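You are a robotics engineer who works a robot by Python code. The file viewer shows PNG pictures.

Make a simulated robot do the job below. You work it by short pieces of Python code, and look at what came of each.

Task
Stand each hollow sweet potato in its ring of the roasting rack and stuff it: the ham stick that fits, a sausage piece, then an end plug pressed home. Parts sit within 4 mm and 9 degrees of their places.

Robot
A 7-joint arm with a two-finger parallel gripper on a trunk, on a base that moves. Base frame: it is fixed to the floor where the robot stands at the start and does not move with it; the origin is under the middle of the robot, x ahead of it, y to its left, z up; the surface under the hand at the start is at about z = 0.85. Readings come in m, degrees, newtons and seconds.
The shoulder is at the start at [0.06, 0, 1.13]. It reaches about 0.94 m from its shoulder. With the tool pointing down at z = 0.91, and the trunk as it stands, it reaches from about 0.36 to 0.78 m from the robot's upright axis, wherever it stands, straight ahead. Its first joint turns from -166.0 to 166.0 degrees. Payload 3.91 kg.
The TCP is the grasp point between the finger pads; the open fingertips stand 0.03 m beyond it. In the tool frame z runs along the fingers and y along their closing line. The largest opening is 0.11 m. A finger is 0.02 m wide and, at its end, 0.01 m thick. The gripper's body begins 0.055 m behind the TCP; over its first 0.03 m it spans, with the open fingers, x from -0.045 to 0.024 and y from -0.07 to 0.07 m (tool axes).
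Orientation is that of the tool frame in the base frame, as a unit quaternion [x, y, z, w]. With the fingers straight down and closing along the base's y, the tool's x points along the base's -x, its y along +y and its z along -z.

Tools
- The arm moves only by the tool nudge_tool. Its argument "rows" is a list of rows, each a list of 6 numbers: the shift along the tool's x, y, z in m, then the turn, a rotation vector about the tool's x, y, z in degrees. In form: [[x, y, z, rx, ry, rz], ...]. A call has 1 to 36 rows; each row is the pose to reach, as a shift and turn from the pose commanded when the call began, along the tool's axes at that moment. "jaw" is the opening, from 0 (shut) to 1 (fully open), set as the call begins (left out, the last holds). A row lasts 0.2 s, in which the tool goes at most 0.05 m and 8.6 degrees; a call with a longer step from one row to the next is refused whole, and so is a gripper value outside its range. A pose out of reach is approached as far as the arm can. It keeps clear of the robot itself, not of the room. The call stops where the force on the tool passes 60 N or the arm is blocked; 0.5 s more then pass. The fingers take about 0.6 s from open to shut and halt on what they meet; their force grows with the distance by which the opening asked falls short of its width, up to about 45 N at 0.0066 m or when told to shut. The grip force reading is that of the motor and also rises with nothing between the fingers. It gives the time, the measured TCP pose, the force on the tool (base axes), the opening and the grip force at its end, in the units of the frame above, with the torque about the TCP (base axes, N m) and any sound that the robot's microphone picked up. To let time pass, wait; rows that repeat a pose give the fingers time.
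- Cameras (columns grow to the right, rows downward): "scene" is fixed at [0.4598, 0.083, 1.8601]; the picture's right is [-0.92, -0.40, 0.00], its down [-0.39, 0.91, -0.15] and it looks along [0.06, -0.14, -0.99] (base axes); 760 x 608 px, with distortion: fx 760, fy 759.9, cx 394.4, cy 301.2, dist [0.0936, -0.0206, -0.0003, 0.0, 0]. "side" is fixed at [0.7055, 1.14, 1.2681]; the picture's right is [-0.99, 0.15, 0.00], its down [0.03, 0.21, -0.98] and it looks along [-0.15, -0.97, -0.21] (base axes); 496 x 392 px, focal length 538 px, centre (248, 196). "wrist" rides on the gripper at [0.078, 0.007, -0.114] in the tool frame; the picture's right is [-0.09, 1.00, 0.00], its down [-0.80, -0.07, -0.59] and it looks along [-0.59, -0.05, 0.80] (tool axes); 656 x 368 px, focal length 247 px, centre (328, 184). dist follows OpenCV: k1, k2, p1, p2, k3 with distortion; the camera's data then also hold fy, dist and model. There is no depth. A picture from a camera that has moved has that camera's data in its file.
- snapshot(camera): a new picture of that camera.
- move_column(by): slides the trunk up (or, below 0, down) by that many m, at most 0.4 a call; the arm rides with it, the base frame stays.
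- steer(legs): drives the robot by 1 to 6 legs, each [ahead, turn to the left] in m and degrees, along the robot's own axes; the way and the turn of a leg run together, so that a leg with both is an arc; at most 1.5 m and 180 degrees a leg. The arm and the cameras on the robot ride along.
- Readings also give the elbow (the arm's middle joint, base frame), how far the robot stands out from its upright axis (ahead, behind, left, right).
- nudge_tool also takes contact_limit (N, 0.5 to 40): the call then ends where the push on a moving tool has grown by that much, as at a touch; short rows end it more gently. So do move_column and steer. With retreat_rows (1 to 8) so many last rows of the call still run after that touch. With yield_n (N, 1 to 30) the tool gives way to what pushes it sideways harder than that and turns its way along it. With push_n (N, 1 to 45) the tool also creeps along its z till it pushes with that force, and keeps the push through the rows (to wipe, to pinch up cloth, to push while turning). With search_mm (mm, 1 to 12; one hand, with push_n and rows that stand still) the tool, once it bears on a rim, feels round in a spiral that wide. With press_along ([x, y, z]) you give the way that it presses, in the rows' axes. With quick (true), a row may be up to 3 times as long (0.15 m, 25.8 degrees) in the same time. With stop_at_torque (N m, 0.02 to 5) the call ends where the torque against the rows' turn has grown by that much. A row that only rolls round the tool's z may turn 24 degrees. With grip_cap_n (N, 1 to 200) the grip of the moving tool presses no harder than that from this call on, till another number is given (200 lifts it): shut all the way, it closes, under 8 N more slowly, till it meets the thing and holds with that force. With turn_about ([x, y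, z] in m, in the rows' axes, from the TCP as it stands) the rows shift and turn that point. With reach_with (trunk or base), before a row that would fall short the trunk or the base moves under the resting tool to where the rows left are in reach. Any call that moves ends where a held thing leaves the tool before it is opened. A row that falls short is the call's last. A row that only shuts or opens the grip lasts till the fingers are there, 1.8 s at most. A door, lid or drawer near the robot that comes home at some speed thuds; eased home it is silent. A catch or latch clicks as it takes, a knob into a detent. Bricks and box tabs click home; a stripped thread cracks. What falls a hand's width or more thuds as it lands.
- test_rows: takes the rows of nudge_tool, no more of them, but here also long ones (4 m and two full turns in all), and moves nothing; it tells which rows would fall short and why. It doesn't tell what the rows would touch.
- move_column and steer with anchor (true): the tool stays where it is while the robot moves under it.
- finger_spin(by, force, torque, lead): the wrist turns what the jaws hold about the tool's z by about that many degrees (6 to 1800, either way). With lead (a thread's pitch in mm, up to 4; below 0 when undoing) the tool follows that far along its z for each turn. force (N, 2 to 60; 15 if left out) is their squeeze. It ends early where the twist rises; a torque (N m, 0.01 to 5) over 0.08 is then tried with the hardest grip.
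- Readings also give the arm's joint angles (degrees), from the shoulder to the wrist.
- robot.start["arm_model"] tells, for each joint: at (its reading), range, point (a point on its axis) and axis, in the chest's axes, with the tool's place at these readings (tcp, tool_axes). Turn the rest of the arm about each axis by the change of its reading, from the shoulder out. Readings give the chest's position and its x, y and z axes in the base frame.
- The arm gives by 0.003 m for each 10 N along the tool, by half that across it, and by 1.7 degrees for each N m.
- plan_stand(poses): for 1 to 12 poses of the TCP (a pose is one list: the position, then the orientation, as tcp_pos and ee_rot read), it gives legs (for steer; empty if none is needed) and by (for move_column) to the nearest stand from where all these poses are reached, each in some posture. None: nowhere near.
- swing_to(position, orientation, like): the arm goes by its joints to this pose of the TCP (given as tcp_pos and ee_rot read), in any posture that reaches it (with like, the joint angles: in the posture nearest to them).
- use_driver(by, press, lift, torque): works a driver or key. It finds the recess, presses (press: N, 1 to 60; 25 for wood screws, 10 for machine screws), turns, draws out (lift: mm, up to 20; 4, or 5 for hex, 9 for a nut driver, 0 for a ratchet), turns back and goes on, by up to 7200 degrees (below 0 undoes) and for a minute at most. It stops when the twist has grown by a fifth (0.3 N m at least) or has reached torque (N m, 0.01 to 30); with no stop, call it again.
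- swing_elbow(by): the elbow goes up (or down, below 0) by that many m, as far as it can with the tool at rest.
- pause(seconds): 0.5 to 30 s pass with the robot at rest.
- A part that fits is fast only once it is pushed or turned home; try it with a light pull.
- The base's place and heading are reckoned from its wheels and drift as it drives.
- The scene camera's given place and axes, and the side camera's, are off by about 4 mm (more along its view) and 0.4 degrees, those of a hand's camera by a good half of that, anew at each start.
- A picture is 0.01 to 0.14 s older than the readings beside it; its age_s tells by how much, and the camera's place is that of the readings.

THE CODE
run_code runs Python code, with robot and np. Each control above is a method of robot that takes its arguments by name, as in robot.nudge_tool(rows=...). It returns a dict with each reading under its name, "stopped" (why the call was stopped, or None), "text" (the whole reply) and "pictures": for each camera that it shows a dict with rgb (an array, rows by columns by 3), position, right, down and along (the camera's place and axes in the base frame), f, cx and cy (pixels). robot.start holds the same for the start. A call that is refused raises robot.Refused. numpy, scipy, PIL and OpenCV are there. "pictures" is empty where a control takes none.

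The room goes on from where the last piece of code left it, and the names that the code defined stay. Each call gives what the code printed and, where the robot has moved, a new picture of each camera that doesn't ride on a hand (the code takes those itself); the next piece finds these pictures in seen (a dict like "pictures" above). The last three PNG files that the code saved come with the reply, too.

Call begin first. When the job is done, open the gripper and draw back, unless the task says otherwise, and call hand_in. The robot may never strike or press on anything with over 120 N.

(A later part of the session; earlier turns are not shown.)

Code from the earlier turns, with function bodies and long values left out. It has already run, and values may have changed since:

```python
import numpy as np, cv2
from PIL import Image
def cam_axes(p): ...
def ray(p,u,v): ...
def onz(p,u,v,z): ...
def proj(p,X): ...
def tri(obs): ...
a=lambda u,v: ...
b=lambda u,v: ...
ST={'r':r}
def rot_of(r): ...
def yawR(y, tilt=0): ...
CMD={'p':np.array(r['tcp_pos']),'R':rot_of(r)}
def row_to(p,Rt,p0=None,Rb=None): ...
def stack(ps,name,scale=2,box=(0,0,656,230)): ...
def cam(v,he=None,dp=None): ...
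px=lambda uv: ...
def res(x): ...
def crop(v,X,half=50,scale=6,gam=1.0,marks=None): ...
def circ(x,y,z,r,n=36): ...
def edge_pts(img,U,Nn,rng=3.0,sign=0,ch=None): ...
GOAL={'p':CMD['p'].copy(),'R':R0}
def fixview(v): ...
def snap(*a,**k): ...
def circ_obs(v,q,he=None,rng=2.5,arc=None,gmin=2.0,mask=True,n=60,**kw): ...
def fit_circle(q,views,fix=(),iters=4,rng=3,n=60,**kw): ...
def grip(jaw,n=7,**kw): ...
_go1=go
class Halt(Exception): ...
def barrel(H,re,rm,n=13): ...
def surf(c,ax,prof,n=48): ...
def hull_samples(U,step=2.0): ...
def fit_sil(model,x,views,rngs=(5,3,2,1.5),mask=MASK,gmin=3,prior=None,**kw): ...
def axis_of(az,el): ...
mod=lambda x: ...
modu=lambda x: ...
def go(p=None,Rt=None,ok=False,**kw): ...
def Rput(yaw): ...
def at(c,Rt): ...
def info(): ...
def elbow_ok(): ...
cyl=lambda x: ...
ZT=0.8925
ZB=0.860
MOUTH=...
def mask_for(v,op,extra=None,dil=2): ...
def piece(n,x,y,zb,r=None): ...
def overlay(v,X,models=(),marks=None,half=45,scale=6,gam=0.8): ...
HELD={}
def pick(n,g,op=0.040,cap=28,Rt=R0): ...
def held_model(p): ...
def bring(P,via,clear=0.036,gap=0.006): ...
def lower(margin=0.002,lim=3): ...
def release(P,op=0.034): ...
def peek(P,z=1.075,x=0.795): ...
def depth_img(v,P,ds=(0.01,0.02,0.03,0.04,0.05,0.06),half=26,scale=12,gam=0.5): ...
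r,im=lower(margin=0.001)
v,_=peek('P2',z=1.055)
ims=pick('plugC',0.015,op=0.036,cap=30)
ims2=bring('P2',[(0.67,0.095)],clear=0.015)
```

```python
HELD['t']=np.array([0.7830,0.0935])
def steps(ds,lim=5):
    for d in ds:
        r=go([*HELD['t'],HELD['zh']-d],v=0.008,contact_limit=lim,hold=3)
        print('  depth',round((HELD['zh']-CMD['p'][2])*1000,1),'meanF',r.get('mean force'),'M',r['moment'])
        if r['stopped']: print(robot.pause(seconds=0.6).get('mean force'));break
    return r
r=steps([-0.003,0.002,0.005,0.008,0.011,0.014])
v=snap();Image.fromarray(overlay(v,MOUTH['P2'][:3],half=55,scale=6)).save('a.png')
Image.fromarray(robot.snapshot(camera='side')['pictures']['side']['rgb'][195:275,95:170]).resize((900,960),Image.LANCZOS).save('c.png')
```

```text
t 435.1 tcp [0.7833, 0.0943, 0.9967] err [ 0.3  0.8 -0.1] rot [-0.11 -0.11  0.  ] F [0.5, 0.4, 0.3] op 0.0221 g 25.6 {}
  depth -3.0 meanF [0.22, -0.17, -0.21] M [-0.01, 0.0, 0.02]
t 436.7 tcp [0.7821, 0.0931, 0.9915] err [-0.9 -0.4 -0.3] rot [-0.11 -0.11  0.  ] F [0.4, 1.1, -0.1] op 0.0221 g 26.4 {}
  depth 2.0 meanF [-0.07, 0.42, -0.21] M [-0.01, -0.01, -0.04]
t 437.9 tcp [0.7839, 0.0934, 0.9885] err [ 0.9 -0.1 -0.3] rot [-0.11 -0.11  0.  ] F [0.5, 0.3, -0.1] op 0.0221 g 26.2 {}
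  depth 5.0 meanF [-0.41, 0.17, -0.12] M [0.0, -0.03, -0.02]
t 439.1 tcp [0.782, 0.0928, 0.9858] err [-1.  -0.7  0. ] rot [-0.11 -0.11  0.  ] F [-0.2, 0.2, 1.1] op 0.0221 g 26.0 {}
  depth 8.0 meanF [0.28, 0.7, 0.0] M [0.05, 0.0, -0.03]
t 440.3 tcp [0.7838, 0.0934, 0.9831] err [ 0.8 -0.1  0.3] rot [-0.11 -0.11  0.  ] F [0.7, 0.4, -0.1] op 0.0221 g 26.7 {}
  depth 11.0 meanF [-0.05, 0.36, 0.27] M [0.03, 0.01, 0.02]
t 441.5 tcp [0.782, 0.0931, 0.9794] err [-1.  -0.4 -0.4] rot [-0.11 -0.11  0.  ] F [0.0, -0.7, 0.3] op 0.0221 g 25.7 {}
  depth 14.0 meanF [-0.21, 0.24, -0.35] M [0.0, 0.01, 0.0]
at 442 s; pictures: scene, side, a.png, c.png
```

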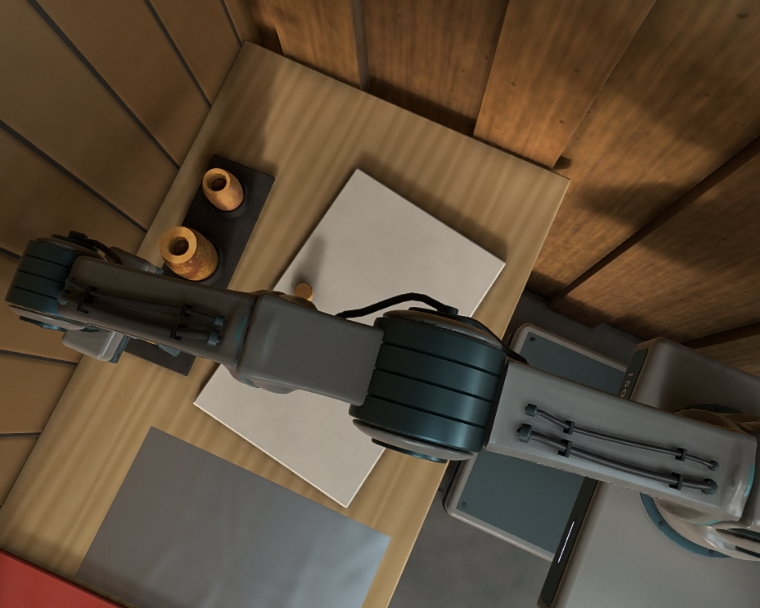

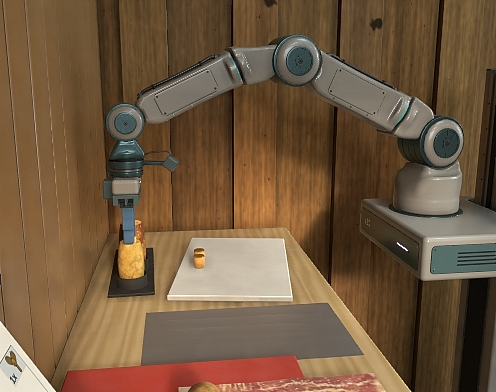

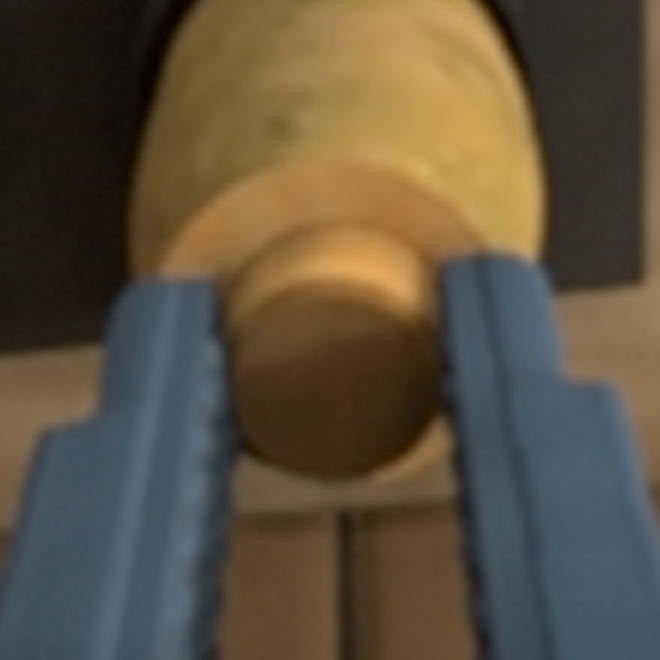

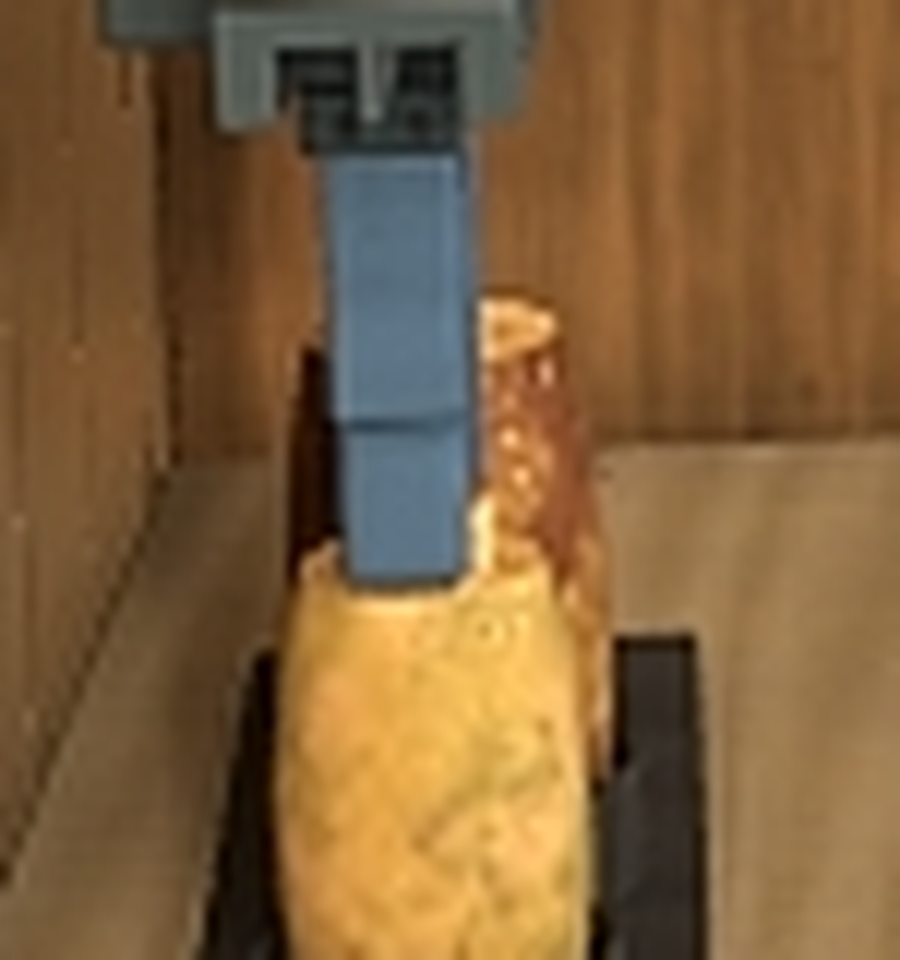

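```python
def side(name=None,box=(195,275,95,170),sc=12):
    p=robot.snapshot(camera='side')['pictures']['side'];im=Image.fromarray(p['rgb'][box[0]:box[1],box[2]:box[3]]).resize(((box[3]-box[2])*sc,(box[1]-box[0])*sc),Image.LANCZOS)
    if name: im.save(name)
    return np.array(im)
release('P2',op=0.036);v=snap();im1=overlay(v,MOUTH['P2'][:3],half=55,scale=6);s1=side(sc=8)
ZM={P:MOUTH[P][2]+(ZT-ZB) for P in MOUTH}   # TCP z with the tips level with the mouth
print(ZM)
tp=np.array([0.7830,0.0935])
grip(0,5)
r=go([*tp,ZM['P2']+0.001],v=0.006,contact_limit=2.5);print('tips over mouth mm',(CMD['p'][2]-ZM['P2'])*1000,robot.pause(seconds=0.6).get('mean force'))
v=snap();Image.fromarray(np.hstack([im1,overlay(v,MOUTH['P2'][:3],half=55,scale=6)])).save('a.png');Image.fromarray(np.hstack([s1,side(sc=8)])).save('c.png')
```

```text
grip None op 0.0364 g 0.0 F [0.14, 0.04, 0.23] []
[]
t 444.0 tcp [0.7829, 0.093, 0.9999] err [ 0.  -0.5  0.1] rot [-0.11 -0.11  0.  ] F [0.3, 1.1, 0.8] op 0.0364 g 0.0 {}
{'P1': np.float64(0.9655), 'P2': np.float64(0.9788), 'P3': np.float64(0.9924999999999999)}
grip None op 0.0 g 1.3 F [0.05, -0.11, 0.12] []
STOP/FORCE: stopped in row 11: the force on the tool changed by as much as was asked; the commanded pose now lies on the row's line, as far along as the tool got
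t 449.1 tcp [0.7824, 0.0944, 0.9914] err [-0.6  0.9 11.6] rot [-0.11 -0.11  0.  ] F [0.0, 0.0, 2.2] op 0.0 g 1.0 {'heard': 'snap'}
tips over mouth mm 12.59821934900318 [0.51, 0.41, 1.85]
at 450 s; pictures: scene, side, a.png, c.png
```

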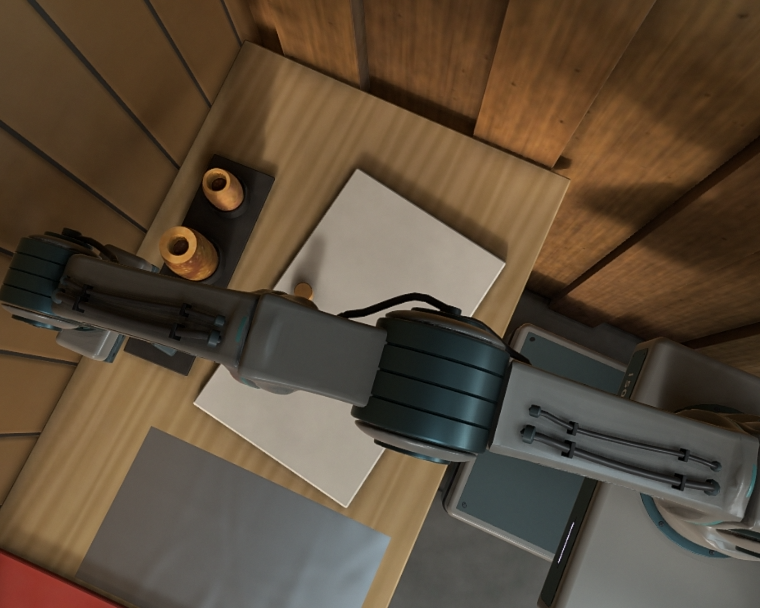

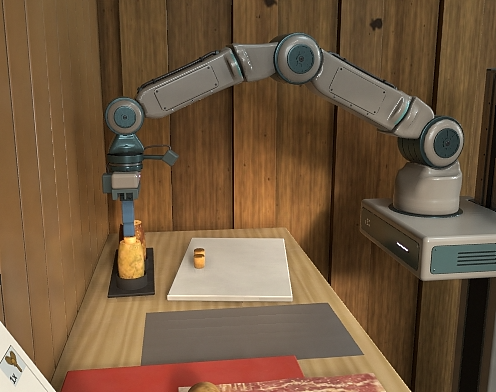

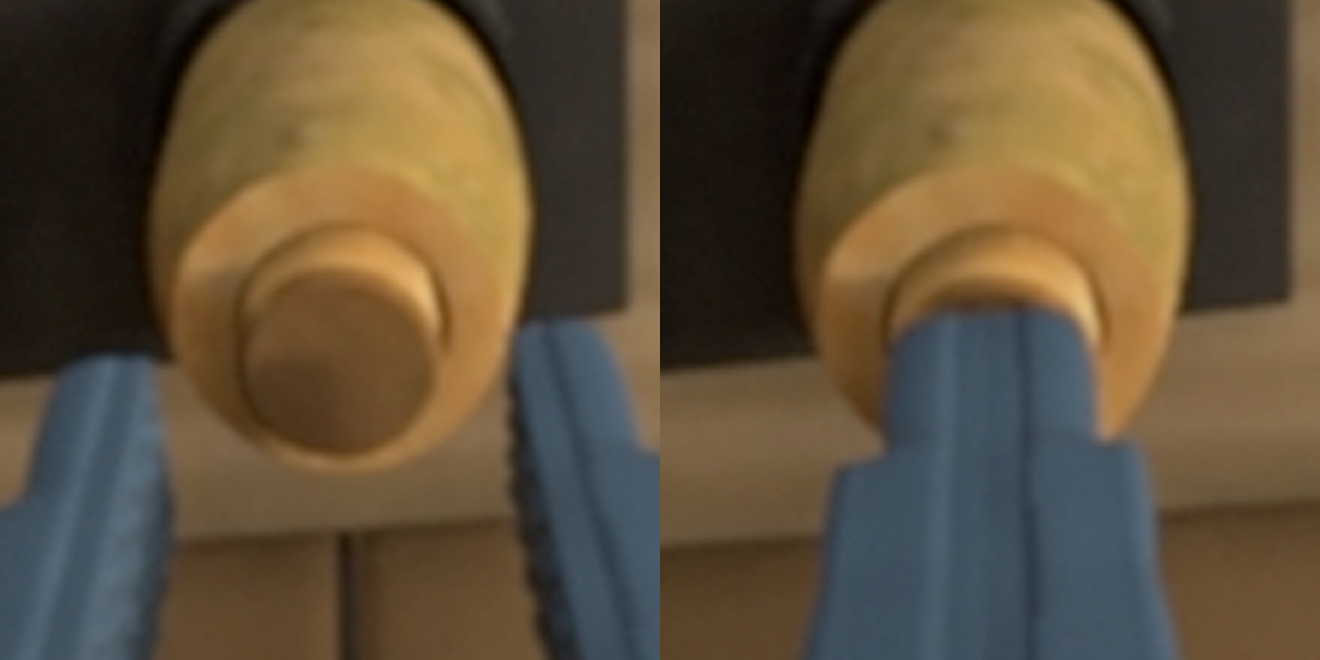

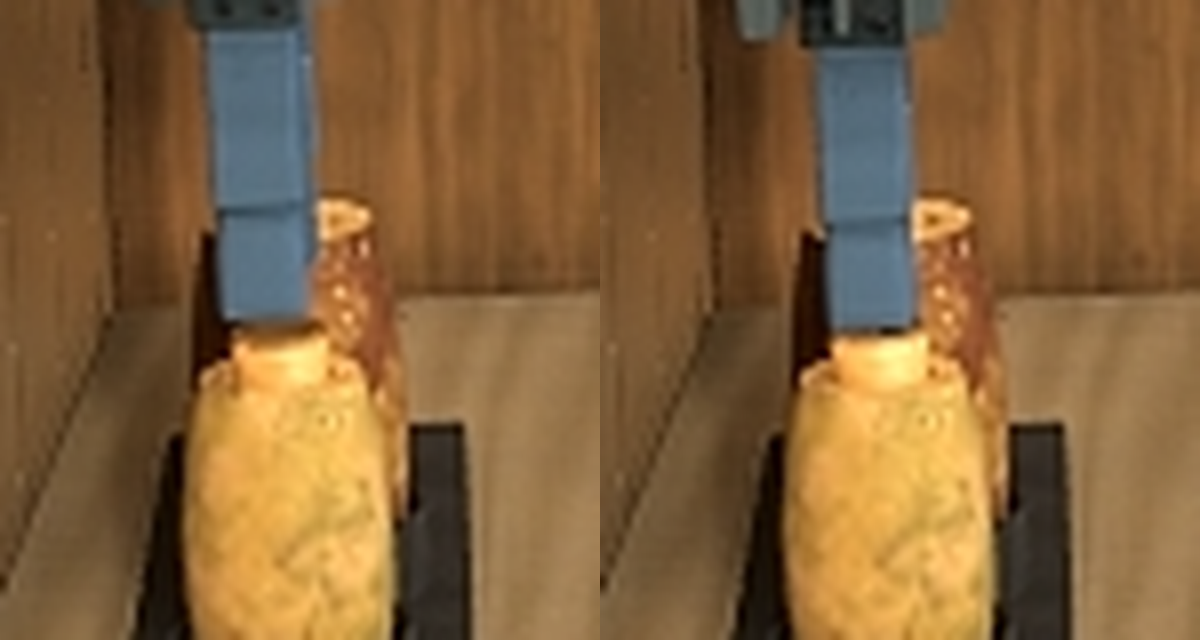

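```python
def rel(dz,n=4,**kw):
    r=robot.nudge_tool(rows=[[0,0,dz/2,0,0,0]]+[[0,0,dz,0,0,0]]*n,**kw);ST['r']=r
    CMD['p']=CMD['p']-[0,0,dz];GOAL['p']=CMD['p'].copy();return r
def press(P,fmax=25,step=0.001,zmin=0.0005,nmax=30):
    for k in range(nmax):
        r=rel(step);F=r.get('mean force',r['ft_force'])
        print('cmd',round((CMD['p'][2]-ZM[P])*1000,1),'meas',round((r['tcp_pos'][2]-ZM[P])*1000,1),'est',round((CMD['p'][2]-ZM[P])*1000+0.3*F[2],1),'F',F,r.get('heard',''),r['stopped'] or '')
        if r['stopped'] or F[2]>fmax or abs(F[0])+abs(F[1])>8 or CMD['p'][2]-ZM[P]+0.0003*F[2]<zmin: break
press('P2',fmax=22)
v=snap();Image.fromarray(overlay(v,MOUTH['P2'][:3],half=55,scale=6)).save('a.png');side('c.png',sc=10)
```

```text
cmd 11.6 meas 12.6 est 12.4 F [-0.27, 1.33, 2.79]  
cmd 10.6 meas 12.6 est 12.0 F [0.38, 0.56, 4.68]  
cmd 9.6 meas 12.6 est 11.5 F [-0.78, 0.89, 6.3]  
cmd 8.6 meas 12.6 est 11.4 F [0.3, 2.27, 9.39]  
cmd 7.6 meas 12.6 est 10.4 F [0.87, 2.04, 9.48]  
cmd 6.6 meas 12.6 est 10.0 F [-0.14, 1.22, 11.33]  
cmd 5.6 meas 12.6 est 9.6 F [-0.18, 0.31, 13.18]  
cmd 4.6 meas 12.6 est 9.1 F [-0.72, 1.09, 14.96]  
cmd 3.6 meas 12.5 est 9.0 F [-1.31, 1.35, 17.98]  
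cmd 2.6 meas 12.5 est 8.1 F [-1.4, 1.48, 18.45]  
cmd 1.6 meas 12.5 est 7.5 F [-1.46, 1.5, 19.71]  
cmd 0.6 meas 12.5 est 7.1 F [-1.38, 1.17, 21.7]  
cmd -0.4 meas 12.5 est 6.5 F [-1.46, 1.35, 23.01]
at 464 s; pictures: scene, side, a.png, c.png
```

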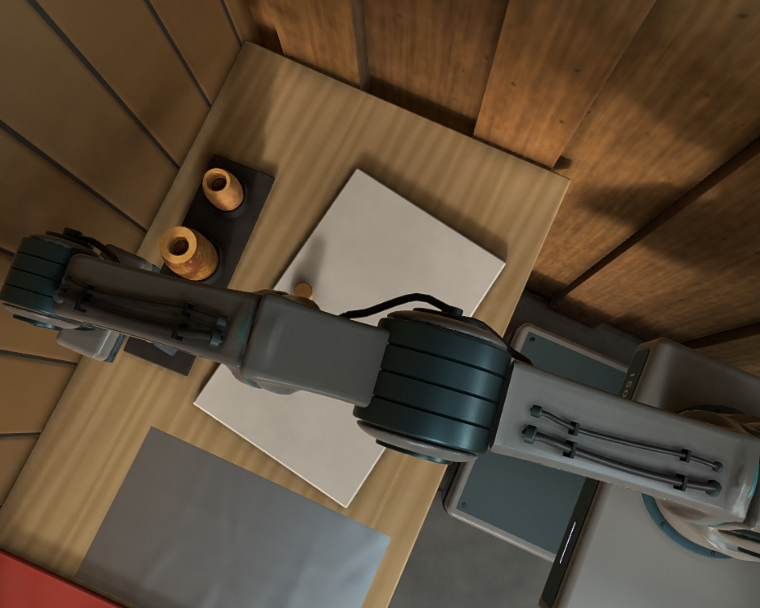

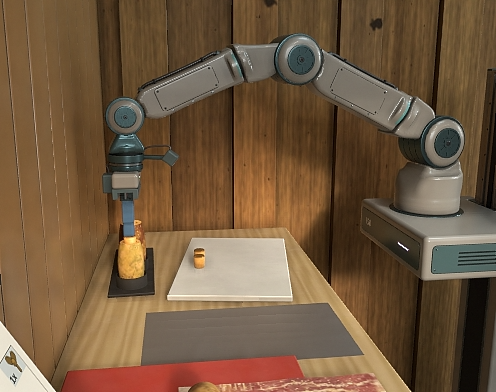

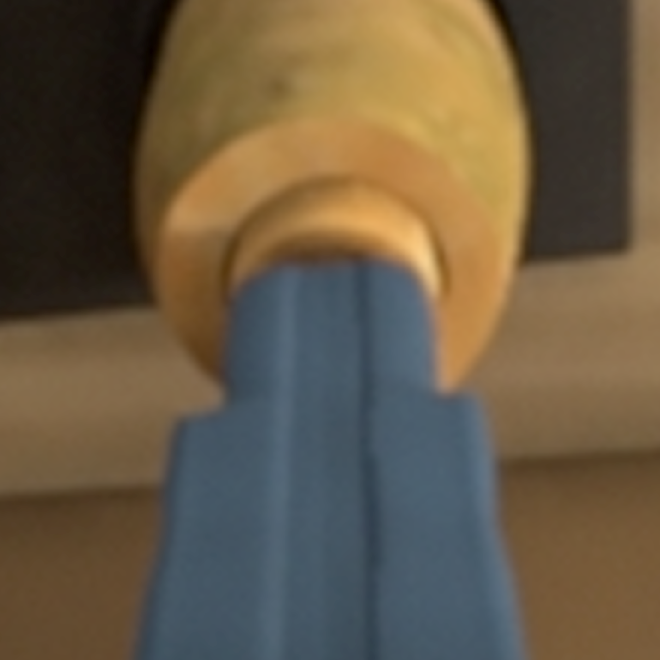

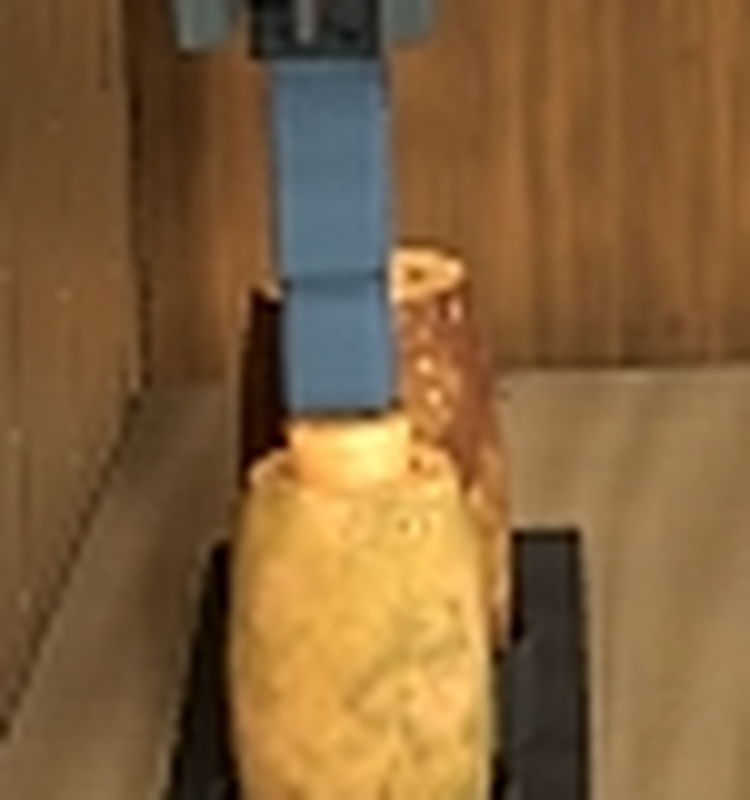

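```python
r=_go1([*tp,ZM['P2']+0.014],None,v=0.015,hold=2)
go([*tp,ZM['P2']+0.025],v=0.03,hold=2);grip(0.036/0.11,4);v0=snap()
go([*tp,ZM['P2']+0.003],v=0.02,contact_limit=3,hold=2)
grip(0,7,grip_cap_n=20)
for k in range(5):
    r=rel(-0.001,n=5);print('up',k+1,'meas',round((r['tcp_pos'][2]-ZM['P2'])*1000,1),r.get('mean force'),r['opening'],r.get('heard',''),r['stopped'])
    if r['mean force'][2]<-3.5: break
v1=snap();s1=side(sc=8)
Image.fromarray(np.hstack([overlay(v0,MOUTH['P2'][:3],half=55,scale=6),overlay(v1,MOUTH['P2'][:3],half=55,scale=6)])).save('a.png');Image.fromarray(s1).save('c.png')
```

```text
t 465.9 tcp [0.7842, 0.0935, 0.9921] err [ 1.2  0.  -0.7] rot [-0.11 -0.11  0.  ] F [-0.3, 0.8, -0.4] op 0.0 g 0.9 {}
t 466.8 tcp [0.782, 0.0941, 1.0032] err [-1.   0.6 -0.6] rot [-0.11 -0.11  0.  ] F [-0.1, -0.4, -0.2] op 0.0 g 1.0 {}
grip None op 0.036 g 0.0 F [0.25, -0.06, 0.09] []
t 469.8 tcp [0.7829, 0.0927, 0.9805] err [-0.1 -0.8 -1.3] rot [-0.11 -0.11  0.  ] F [0.3, -0.2, 0.2] op 0.036 g 0.1 {}
grip None op 0.0225 g 17.2 F [-0.24, 0.29, 0.49] []
up 1 meas 2.0 [0.21, 0.14, 0.08] 0.0225  None
up 2 meas 4.2 [-0.17, 0.15, -0.33] 0.0225  None
up 3 meas 5.9 [0.0, 0.01, -1.68] 0.0225  None
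up 4 meas 6.2 [-0.01, -0.14, -1.52] 0.0225  None
up 5 meas 8.1 [-0.26, 0.23, -1.22] 0.0225  None
at 479 s; pictures: scene, side, a.png, c.png
```

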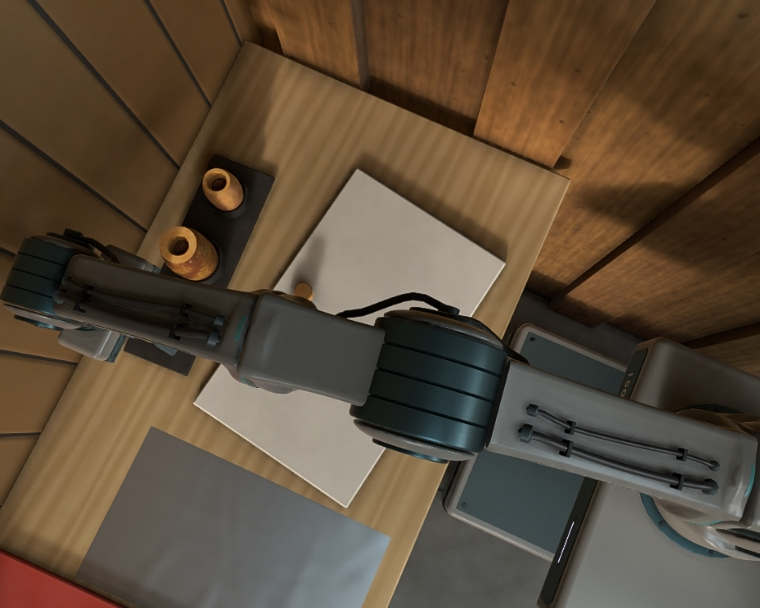

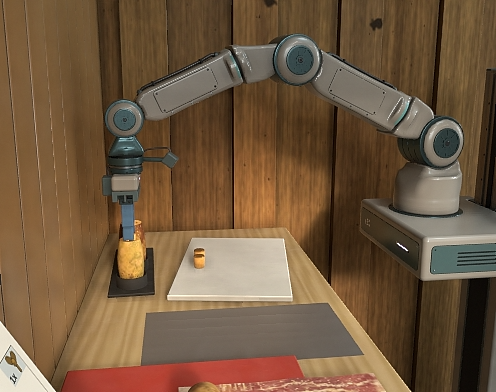

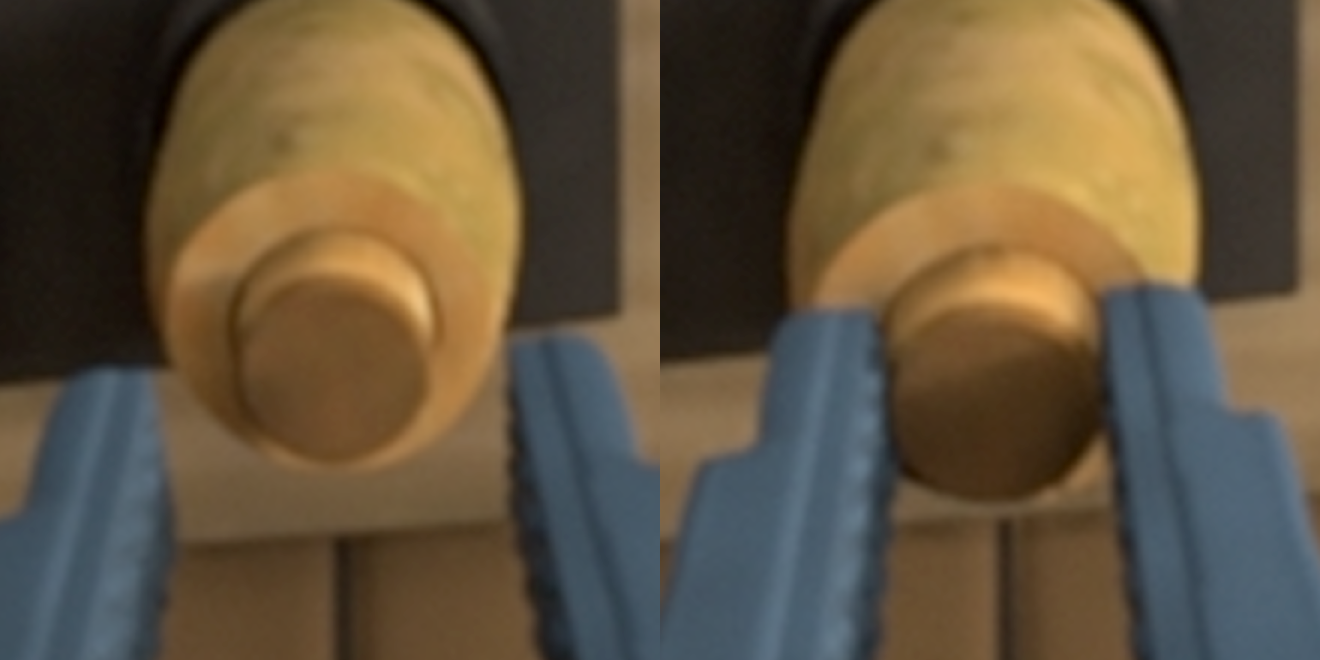

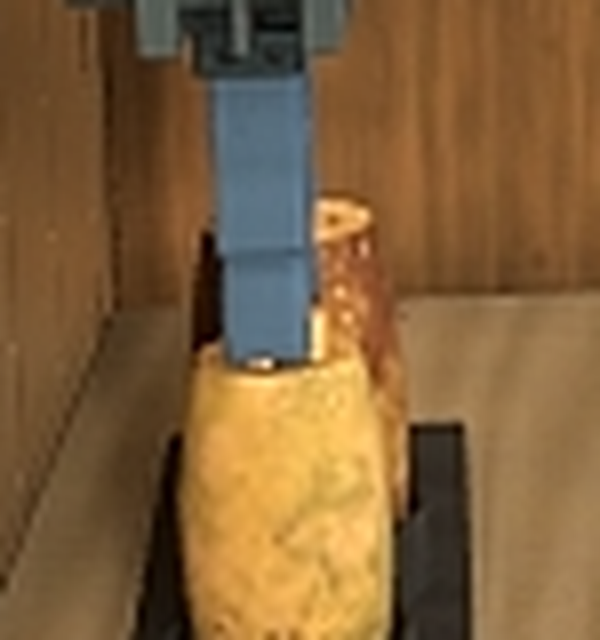

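```python
r=go([*tp,ZM['P2']+0.0015],v=0.004,contact_limit=3);print(robot.pause(seconds=0.6).get('mean force'),(CMD['p'][2]-ZM['P2'])*1000)
release('P2',op=0.038);go([*tp,1.02],v=0.05,hold=2);v=snap();im0=overlay(v,MOUTH['P2'][:3],half=45,scale=6)
print(fit_circle(MOUTH['P2'],[v],fix=(2,3),gmin=4,mask=mask_for(v,0.038,extra=piece('plugC',*MOUTH['P2'][:2],MOUTH['P2'][2]-0.014))))
go([0.70,0.06,1.02])
ims=pick('plugB',0.015,op=0.031,cap=30);ims2=bring('P3',[(0.67,0.02)],clear=0.032)
Image.fromarray(np.hstack([i[:540,:540] for i in [im0]+ims[1:]+ims2[1:]])).save('a.png');print(HELD)
side('c.png',box=(180,260,95,170),sc=10)
```

```text
t 481.4 tcp [0.783, 0.0936, 0.9811] err [0.  0.1 0.8] rot [-0.11 -0.23  0.  ] F [0.7, -0.1, 2.6] op 0.0225 g 16.8 {}
[1.14, 0.42, 2.88] 1.5959999999999308
grip None op 0.0375 g 0.0 F [0.31, -0.12, 0.57] []
[]
t 484.8 tcp [0.783, 0.0947, 0.9992] err [ 0.   1.2 -1.2] rot [-0.23  0.23  0.  ] F [0.3, 0.3, 0.6] op 0.0375 g 0.1 {}
t 486.0 tcp [0.7833, 0.0939, 1.0191] err [ 0.3  0.4 -0.9] rot [-0.23  0.11  0.  ] F [-0.5, -0.1, -0.8] op 0.0375 g 0.1 {}
(array([0.7829, 0.0941, 0.9463, 0.0198]), 0.35, 44)
t 487.8 tcp [0.7004, 0.0594, 1.0183] err [ 0.4 -0.6 -1.7] rot [-0.23  0.11  0.  ] F [-0.5, -0.8, 0.2] op 0.0375 g 0.1 {}
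t 489.1 tcp [0.6432, 0.0218, 1.0198] err [ 1.1 -1.   0. ] rot [-0.23  0.23  0.  ] F [-0.4, -0.8, 0.1] op 0.0309 g 0.1 {}
t 491.2 tcp [0.6417, 0.0228, 0.9284] err [-0.4  0.  -1.1] rot [-0.23  0.23  0.  ] F [-0.5, 0.4, 0.1] op 0.0309 g 0.1 {}
seen [0.6417 0.0236 0.0117] shift mm [-0.42    0.8103] 0.26 57
t 492.6 tcp [0.6414, 0.0246, 0.9071] err [-0.3  1.  -0.4] rot [-0.23  0.23  0.  ] F [0.0, 0.6, -0.1] op 0.0309 g 0.0 {}
grip None op 0.0218 g 27.2 F [0.1, -0.07, 0.05] []
t 495.5 tcp [0.6414, 0.0233, 0.9135] err [-0.3 -0.3  1. ] rot [-0.23  0.34  0.  ] F [0.3, -0.1, 0.4] op 0.0218 g 26.6 {}
in hand dx mm 0.6380518585995532 0.29 36
t 496.5 tcp [0.641, 0.0235, 0.9388] err [-0.6 -0.1 -0.7] rot [-0.23  0.23  0.  ] F [0.4, 0.3, -0.9] op 0.0218 g 27.1 {}
t 497.4 tcp [0.6701, 0.0202, 0.9399] err [0.1 0.2 0.4] rot [-0.23  0.23  0.  ] F [0.6, 0.2, 0.7] op 0.0218 g 27.2 {}
t 499.3 tcp [0.7137, -0.0006, 0.9385] err [-1.3  0.1 -1. ] rot [-0.34  0.23  0.  ] F [0.0, 0.9, 0.3] op 0.0218 g 27.1 {}
t 501.1 tcp [0.7224, -0.0016, 1.0245] err [ 0.4 -0.9 -1. ] rot [-0.23  0.23  0.  ] F [0.0, -0.2, 0.0] op 0.0218 g 27.0 {}
t 503.2 tcp [0.7862, -0.0012, 1.0261] err [1.4 0.  0.6] rot [-0.23  0.23  0.  ] F [-0.1, 1.2, -0.3] op 0.0218 g 27.0 {}
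mouth seen [ 0.785  -0.0005] shift mm [-0.3823  0.2481] 0.33 49
t 504.6 tcp [0.7837, -0.0011, 1.0131] err [-0.7 -0.1 -0.4] rot [-0.23  0.23  0.  ] F [0.3, 0.2, -0.3] op 0.0218 g 26.8 {}
mouth seen [0.7858 0.0002] shift mm [0.4058 0.9377] 0.38 41
{'n': 'plugB', 'g': 0.015, 'dx': np.float64(0.0006380518585995532), 'dzb': -0.04749999999999999, 't': array([ 0.7852, -0.0003]), 'zh': np.float64(1.0074999999999998), 'P': 'P3'}
at 505 s; pictures: scene, side, a.png, c.png
```

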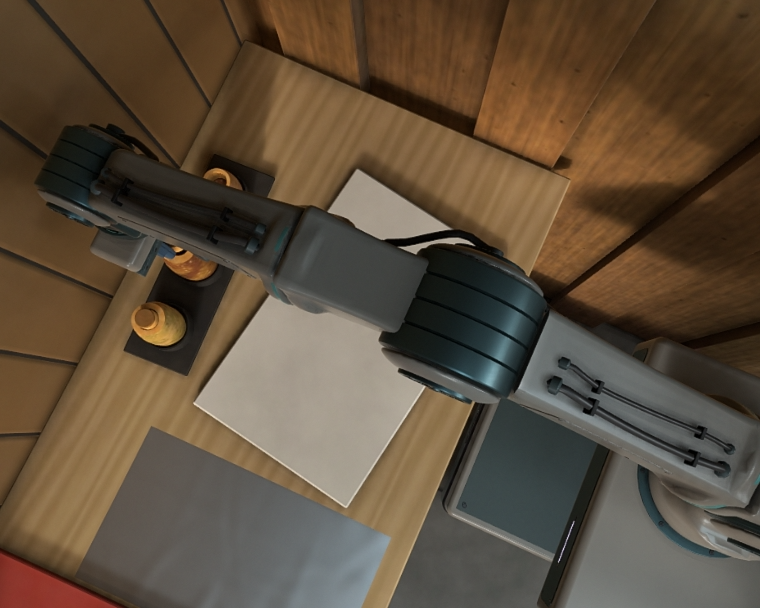

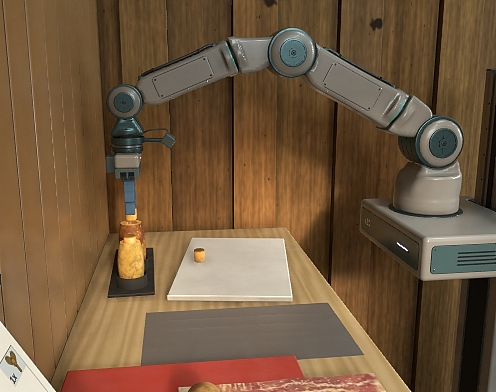

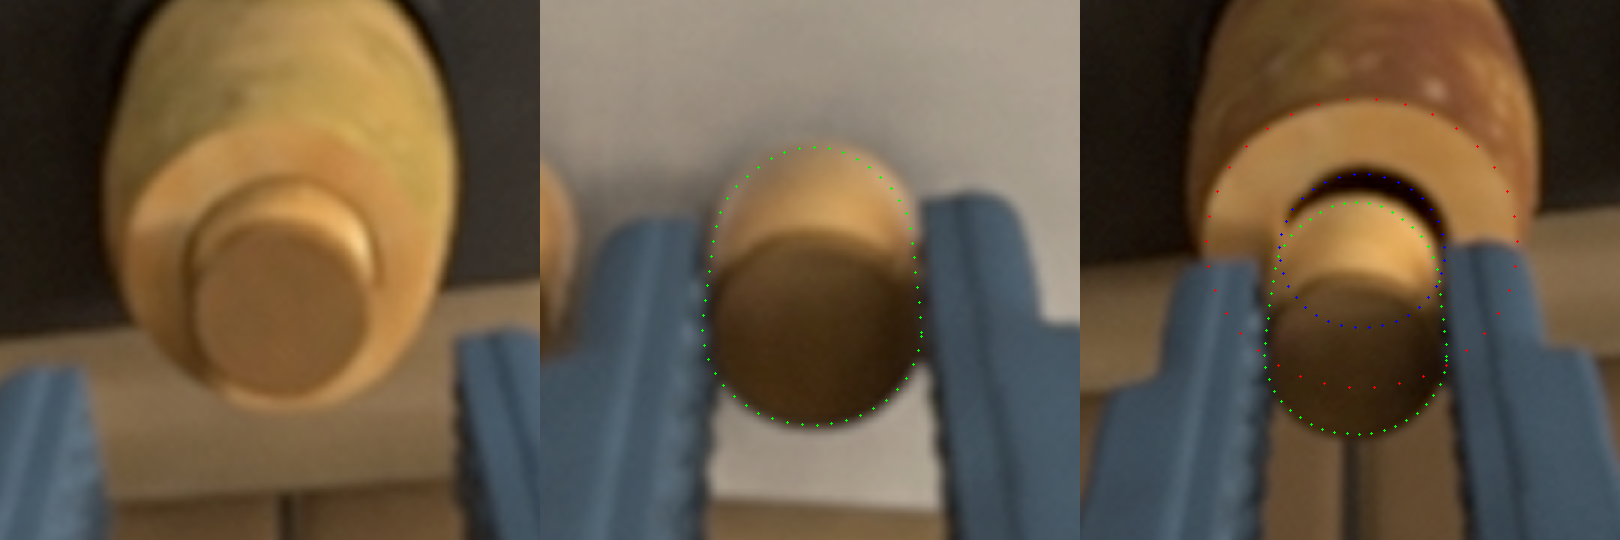

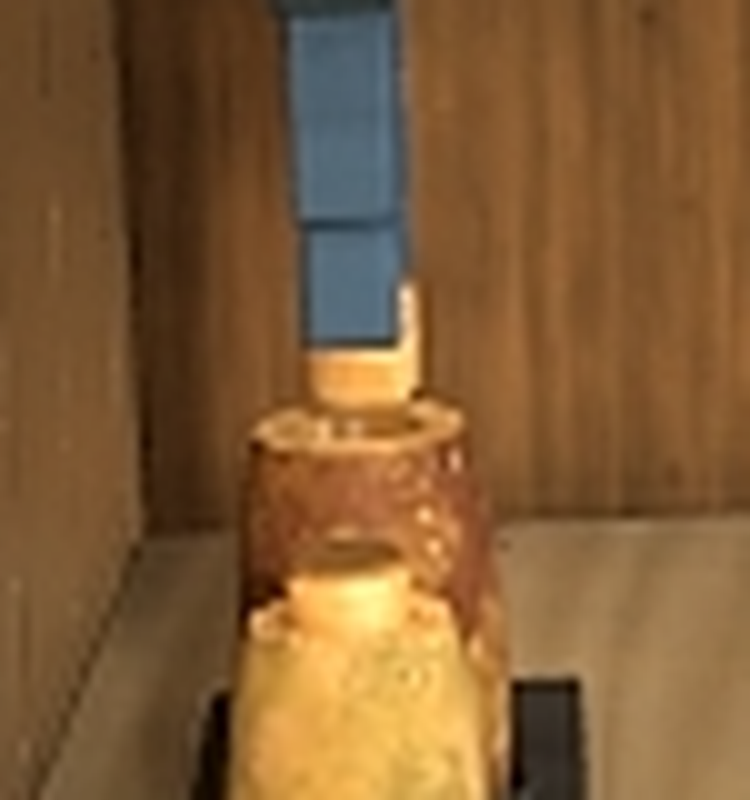

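```python
HELD['t']=np.array([0.7853,-0.0004]);tp=HELD['t'].copy()
r=steps([-0.003,0.002,0.006,0.010])
if not r['stopped']:
    s0=side(box=(180,260,95,170),sc=7)
    r=grip(0.036/0.11,5);print(r.get('heard'));go([*tp,ZM['P3']+0.024],v=0.03,hold=2);v=snap();s1=side(box=(180,260,95,170),sc=7)
    grip(0,5,grip_cap_n=30)
    r=go([*tp,ZM['P3']+0.005],v=0.003,contact_limit=1.5);print('tips over mouth mm',(CMD['p'][2]-ZM['P3'])*1000,robot.pause(seconds=0.6).get('mean force'))
    Image.fromarray(np.hstack([s0,s1,side(box=(180,260,95,170),sc=7)])).save('c.png');Image.fromarray(overlay(v,MOUTH['P3'][:3],half=55,scale=6)).save('a.png')
```

```text
t 505.8 tcp [0.7849, -0.0026, 1.0107] err [-0.4 -2.2  0.2] rot [-0.23  0.23  0.  ] F [0.4, -0.5, 0.1] op 0.0218 g 27.1 {}
  depth -3.0 meanF [0.02, 0.24, -0.1] M [0.03, 0.0, -0.01]
t 507.4 tcp [0.7847, 0.0002, 1.0051] err [-0.6  0.6 -0.4] rot [-0.23  0.23  0.  ] F [0.3, 0.3, 0.5] op 0.0218 g 26.8 {}
  depth 2.0 meanF [-0.05, -0.03, 0.02] M [0.01, 0.03, -0.01]
t 508.8 tcp [0.7845, -0.0006, 1.0009] err [-0.8 -0.2 -0.6] rot [-0.23  0.34  0.  ] F [-0.3, 0.7, -0.2] op 0.0218 g 26.7 {}
  depth 6.1 meanF [-0.63, 0.09, 0.41] M [0.03, 0.03, 0.0]
t 510.2 tcp [0.7863, -0.0005, 0.9971] err [ 1.  -0.1 -0.4] rot [-0.23  0.34  0.  ] F [-1.4, 0.2, -0.6] op 0.0218 g 26.9 {}
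  depth 10.0 meanF [-0.28, -0.19, 0.2] M [0.01, 0.0, -0.01]
grip None op 0.0359 g 0.0 F [-0.33, -0.29, 0.12] []
None
t 513.3 tcp [0.7852, -0.0004, 1.0172] err [-0.1  0.   0.7] rot [-0.34  0.34  0.  ] F [-0.8, -0.2, 0.3] op 0.0359 g 0.0 {}
grip None op 0.0 g 10.2 F [-0.23, 0.03, 0.03] []
STOP/FORCE: stopped in row 23: the force on the tool changed by as much as was asked; the commanded pose now lies on the row's line, as far along as the tool got
t 520.6 tcp [0.7853, -0.0003, 1.0046] err [0.  0.1 7.1] rot [-0.34  0.34  0.  ] F [-0.6, -0.4, 0.3] op 0.0 g 9.7 {'heard': 'snap'}
tips over mouth mm 12.099997192745127 [-0.26, 0.22, 0.64]
at 521 s; pictures: scene, side, c.png, a.png
```

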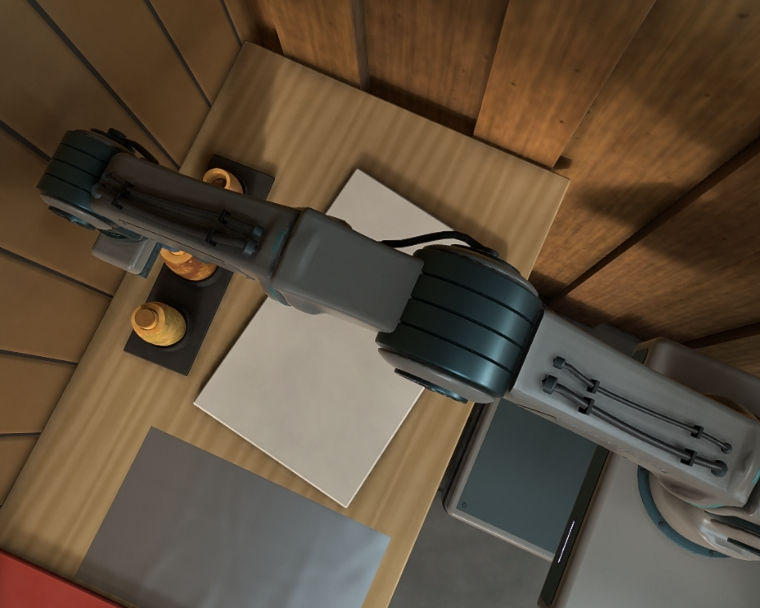

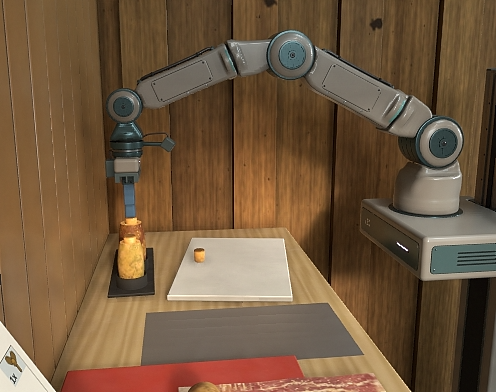

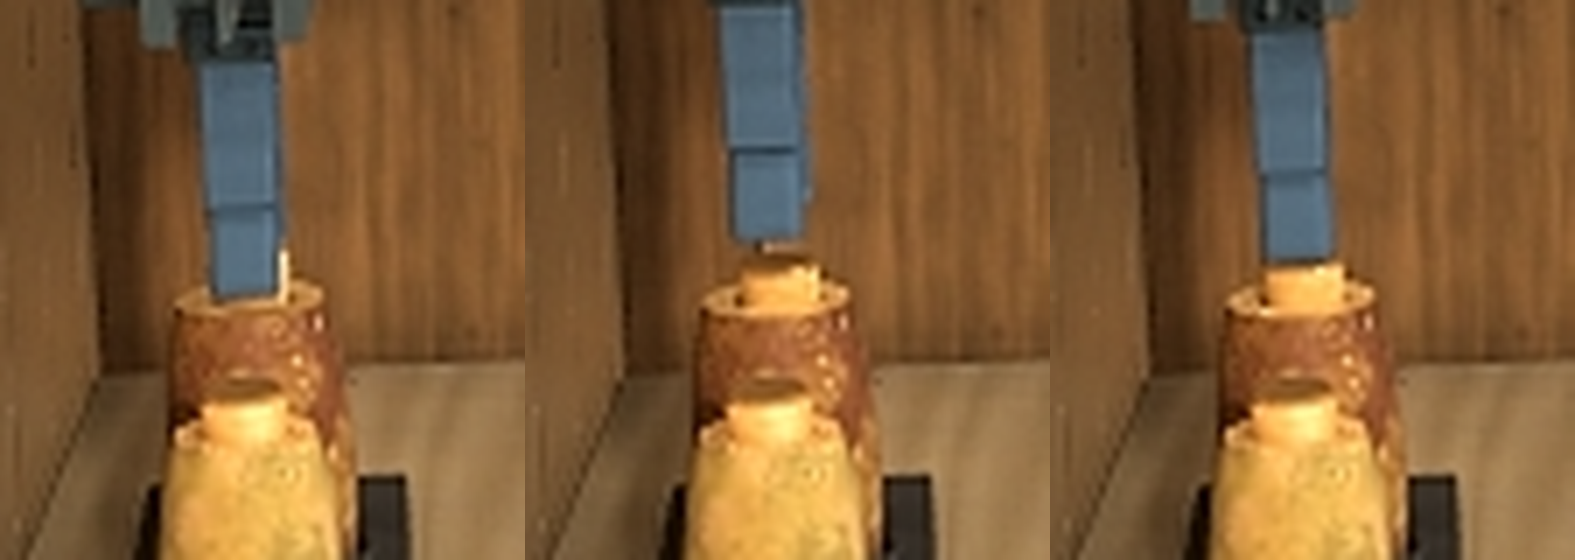

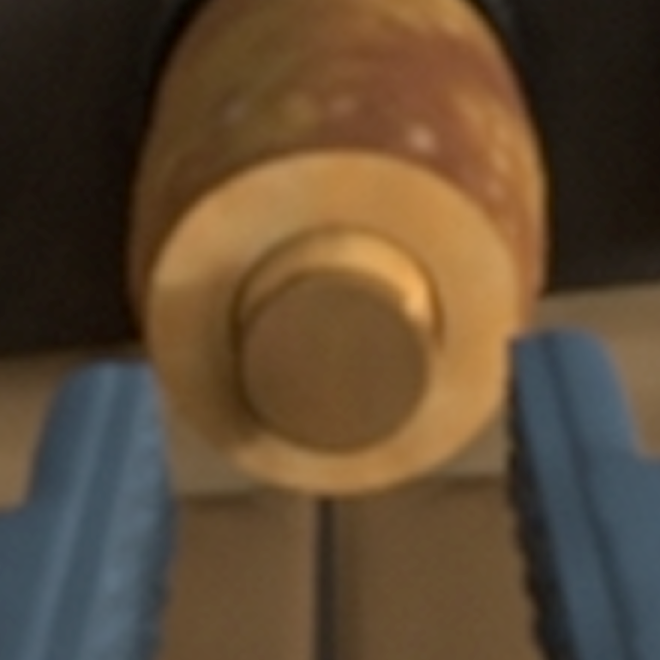

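```python
def press_and_try(P,tp):
    press(P,fmax=18,step=0.002,zmin=-0.01,nmax=9)
    _go1([*tp,ZM[P]+0.0135],None,v=0.015,hold=2)
    go([*tp,ZM[P]+0.022],v=0.03,hold=2);grip(0.036/0.11,4)
    go([*tp,ZM[P]+0.003],v=0.02,contact_limit=3,hold=2)
    grip(0,7,grip_cap_n=20);v0=snap()
    for k in range(4):
        r=rel(-0.001,n=6);print('up',k+1,'meas',round((r['tcp_pos'][2]-ZM[P])*1000,1),r.get('mean force'),r['opening'],r.get('heard',''),r['stopped'])
        if r['mean force'][2]<-4: break
    v1=snap()
    r=go([*tp,ZM[P]+0.0022],v=0.004,contact_limit=3,hold=3);print(robot.pause(seconds=0.6).get('mean force'))
    release(P,op=0.038);go([*tp,ZM[P]+0.04],v=0.05,hold=2);v2=snap()
    return np.hstack([cv2.resize(v['rgb'][70:190,268:388],(540,540),interpolation=cv2.INTER_CUBIC) for v in (v0,v1,v2)])
Image.fromarray(press_and_try('P3',tp)).save('a.png')
```

```text
cmd 10.1 meas 12.1 est 11.5 F [-0.26, 0.01, 4.6]  
cmd 8.1 meas 12.1 est 10.4 F [-0.25, -0.24, 7.64]  
cmd 6.1 meas 12.1 est 9.4 F [-0.68, -0.63, 11.02]  
cmd 4.1 meas 12.1 est 8.3 F [-0.99, -0.5, 14.07]  
cmd 2.1 meas 12.0 est 7.5 F [-1.01, -0.5, 17.87]  
cmd 0.1 meas 12.0 est 6.5 F [-1.19, -0.46, 21.44]  
t 529.7 tcp [0.7855, 0.0001, 1.0071] err [0.2 0.5 1.1] rot [-0.23  0.23  0.11] F [-0.8, 0.3, 0.6] op 0.0 g 9.9 {}
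t 530.7 tcp [0.7849, -0.0002, 1.0142] err [-0.4  0.2 -0.3] rot [-0.23  0.23  0.11] F [-0.5, 0.4, 0.1] op 0.0 g 10.8 {}
grip None op 0.0358 g 0.1 F [-0.04, 0.17, -0.09] []
t 533.9 tcp [0.7842, -0.0012, 0.9955] err [-1.1 -0.8  0. ] rot [-0.23  0.23  0.11] F [0.1, 0.2, -0.1] op 0.0358 g 0.0 {}
grip None op 0.0222 g 16.6 F [-0.24, -0.16, 0.14] []
up 1 meas 2.9 [-0.37, -0.08, -1.85] 0.0222  None
up 2 meas 3.2 [0.14, -0.05, -2.22] 0.0222  None
up 3 meas 4.1 [-0.1, -0.06, -2.17] 0.0222  None
up 4 meas 6.4 [0.0, 0.15, -2.39] 0.0222  None
t 544.5 tcp [0.7855, -0.0004, 0.9957] err [0.2 0.  1. ] rot [-0.23  0.23  0.11] F [-0.9, -1.8, 0.5] op 0.0222 g 16.3 {}
[-0.18, -0.24, 0.14]
grip None op 0.038 g 0.2 F [-0.01, -0.14, 0.07] []
[]
t 547.3 tcp [0.7866, 0.0005, 1.0143] err [ 1.3  0.9 -0.5] rot [-0.23  0.23  0.11] F [0.2, -0.1, -0.5] op 0.038 g 0.1 {}
t 548.2 tcp [0.7849, -0.0, 1.0339] err [-0.4  0.4  1.4] rot [-0.23  0.23  0.11] F [-0.5, 0.5, -0.3] op 0.038 g 0.2 {}
at 548 s; pictures: scene, side, a.png
```

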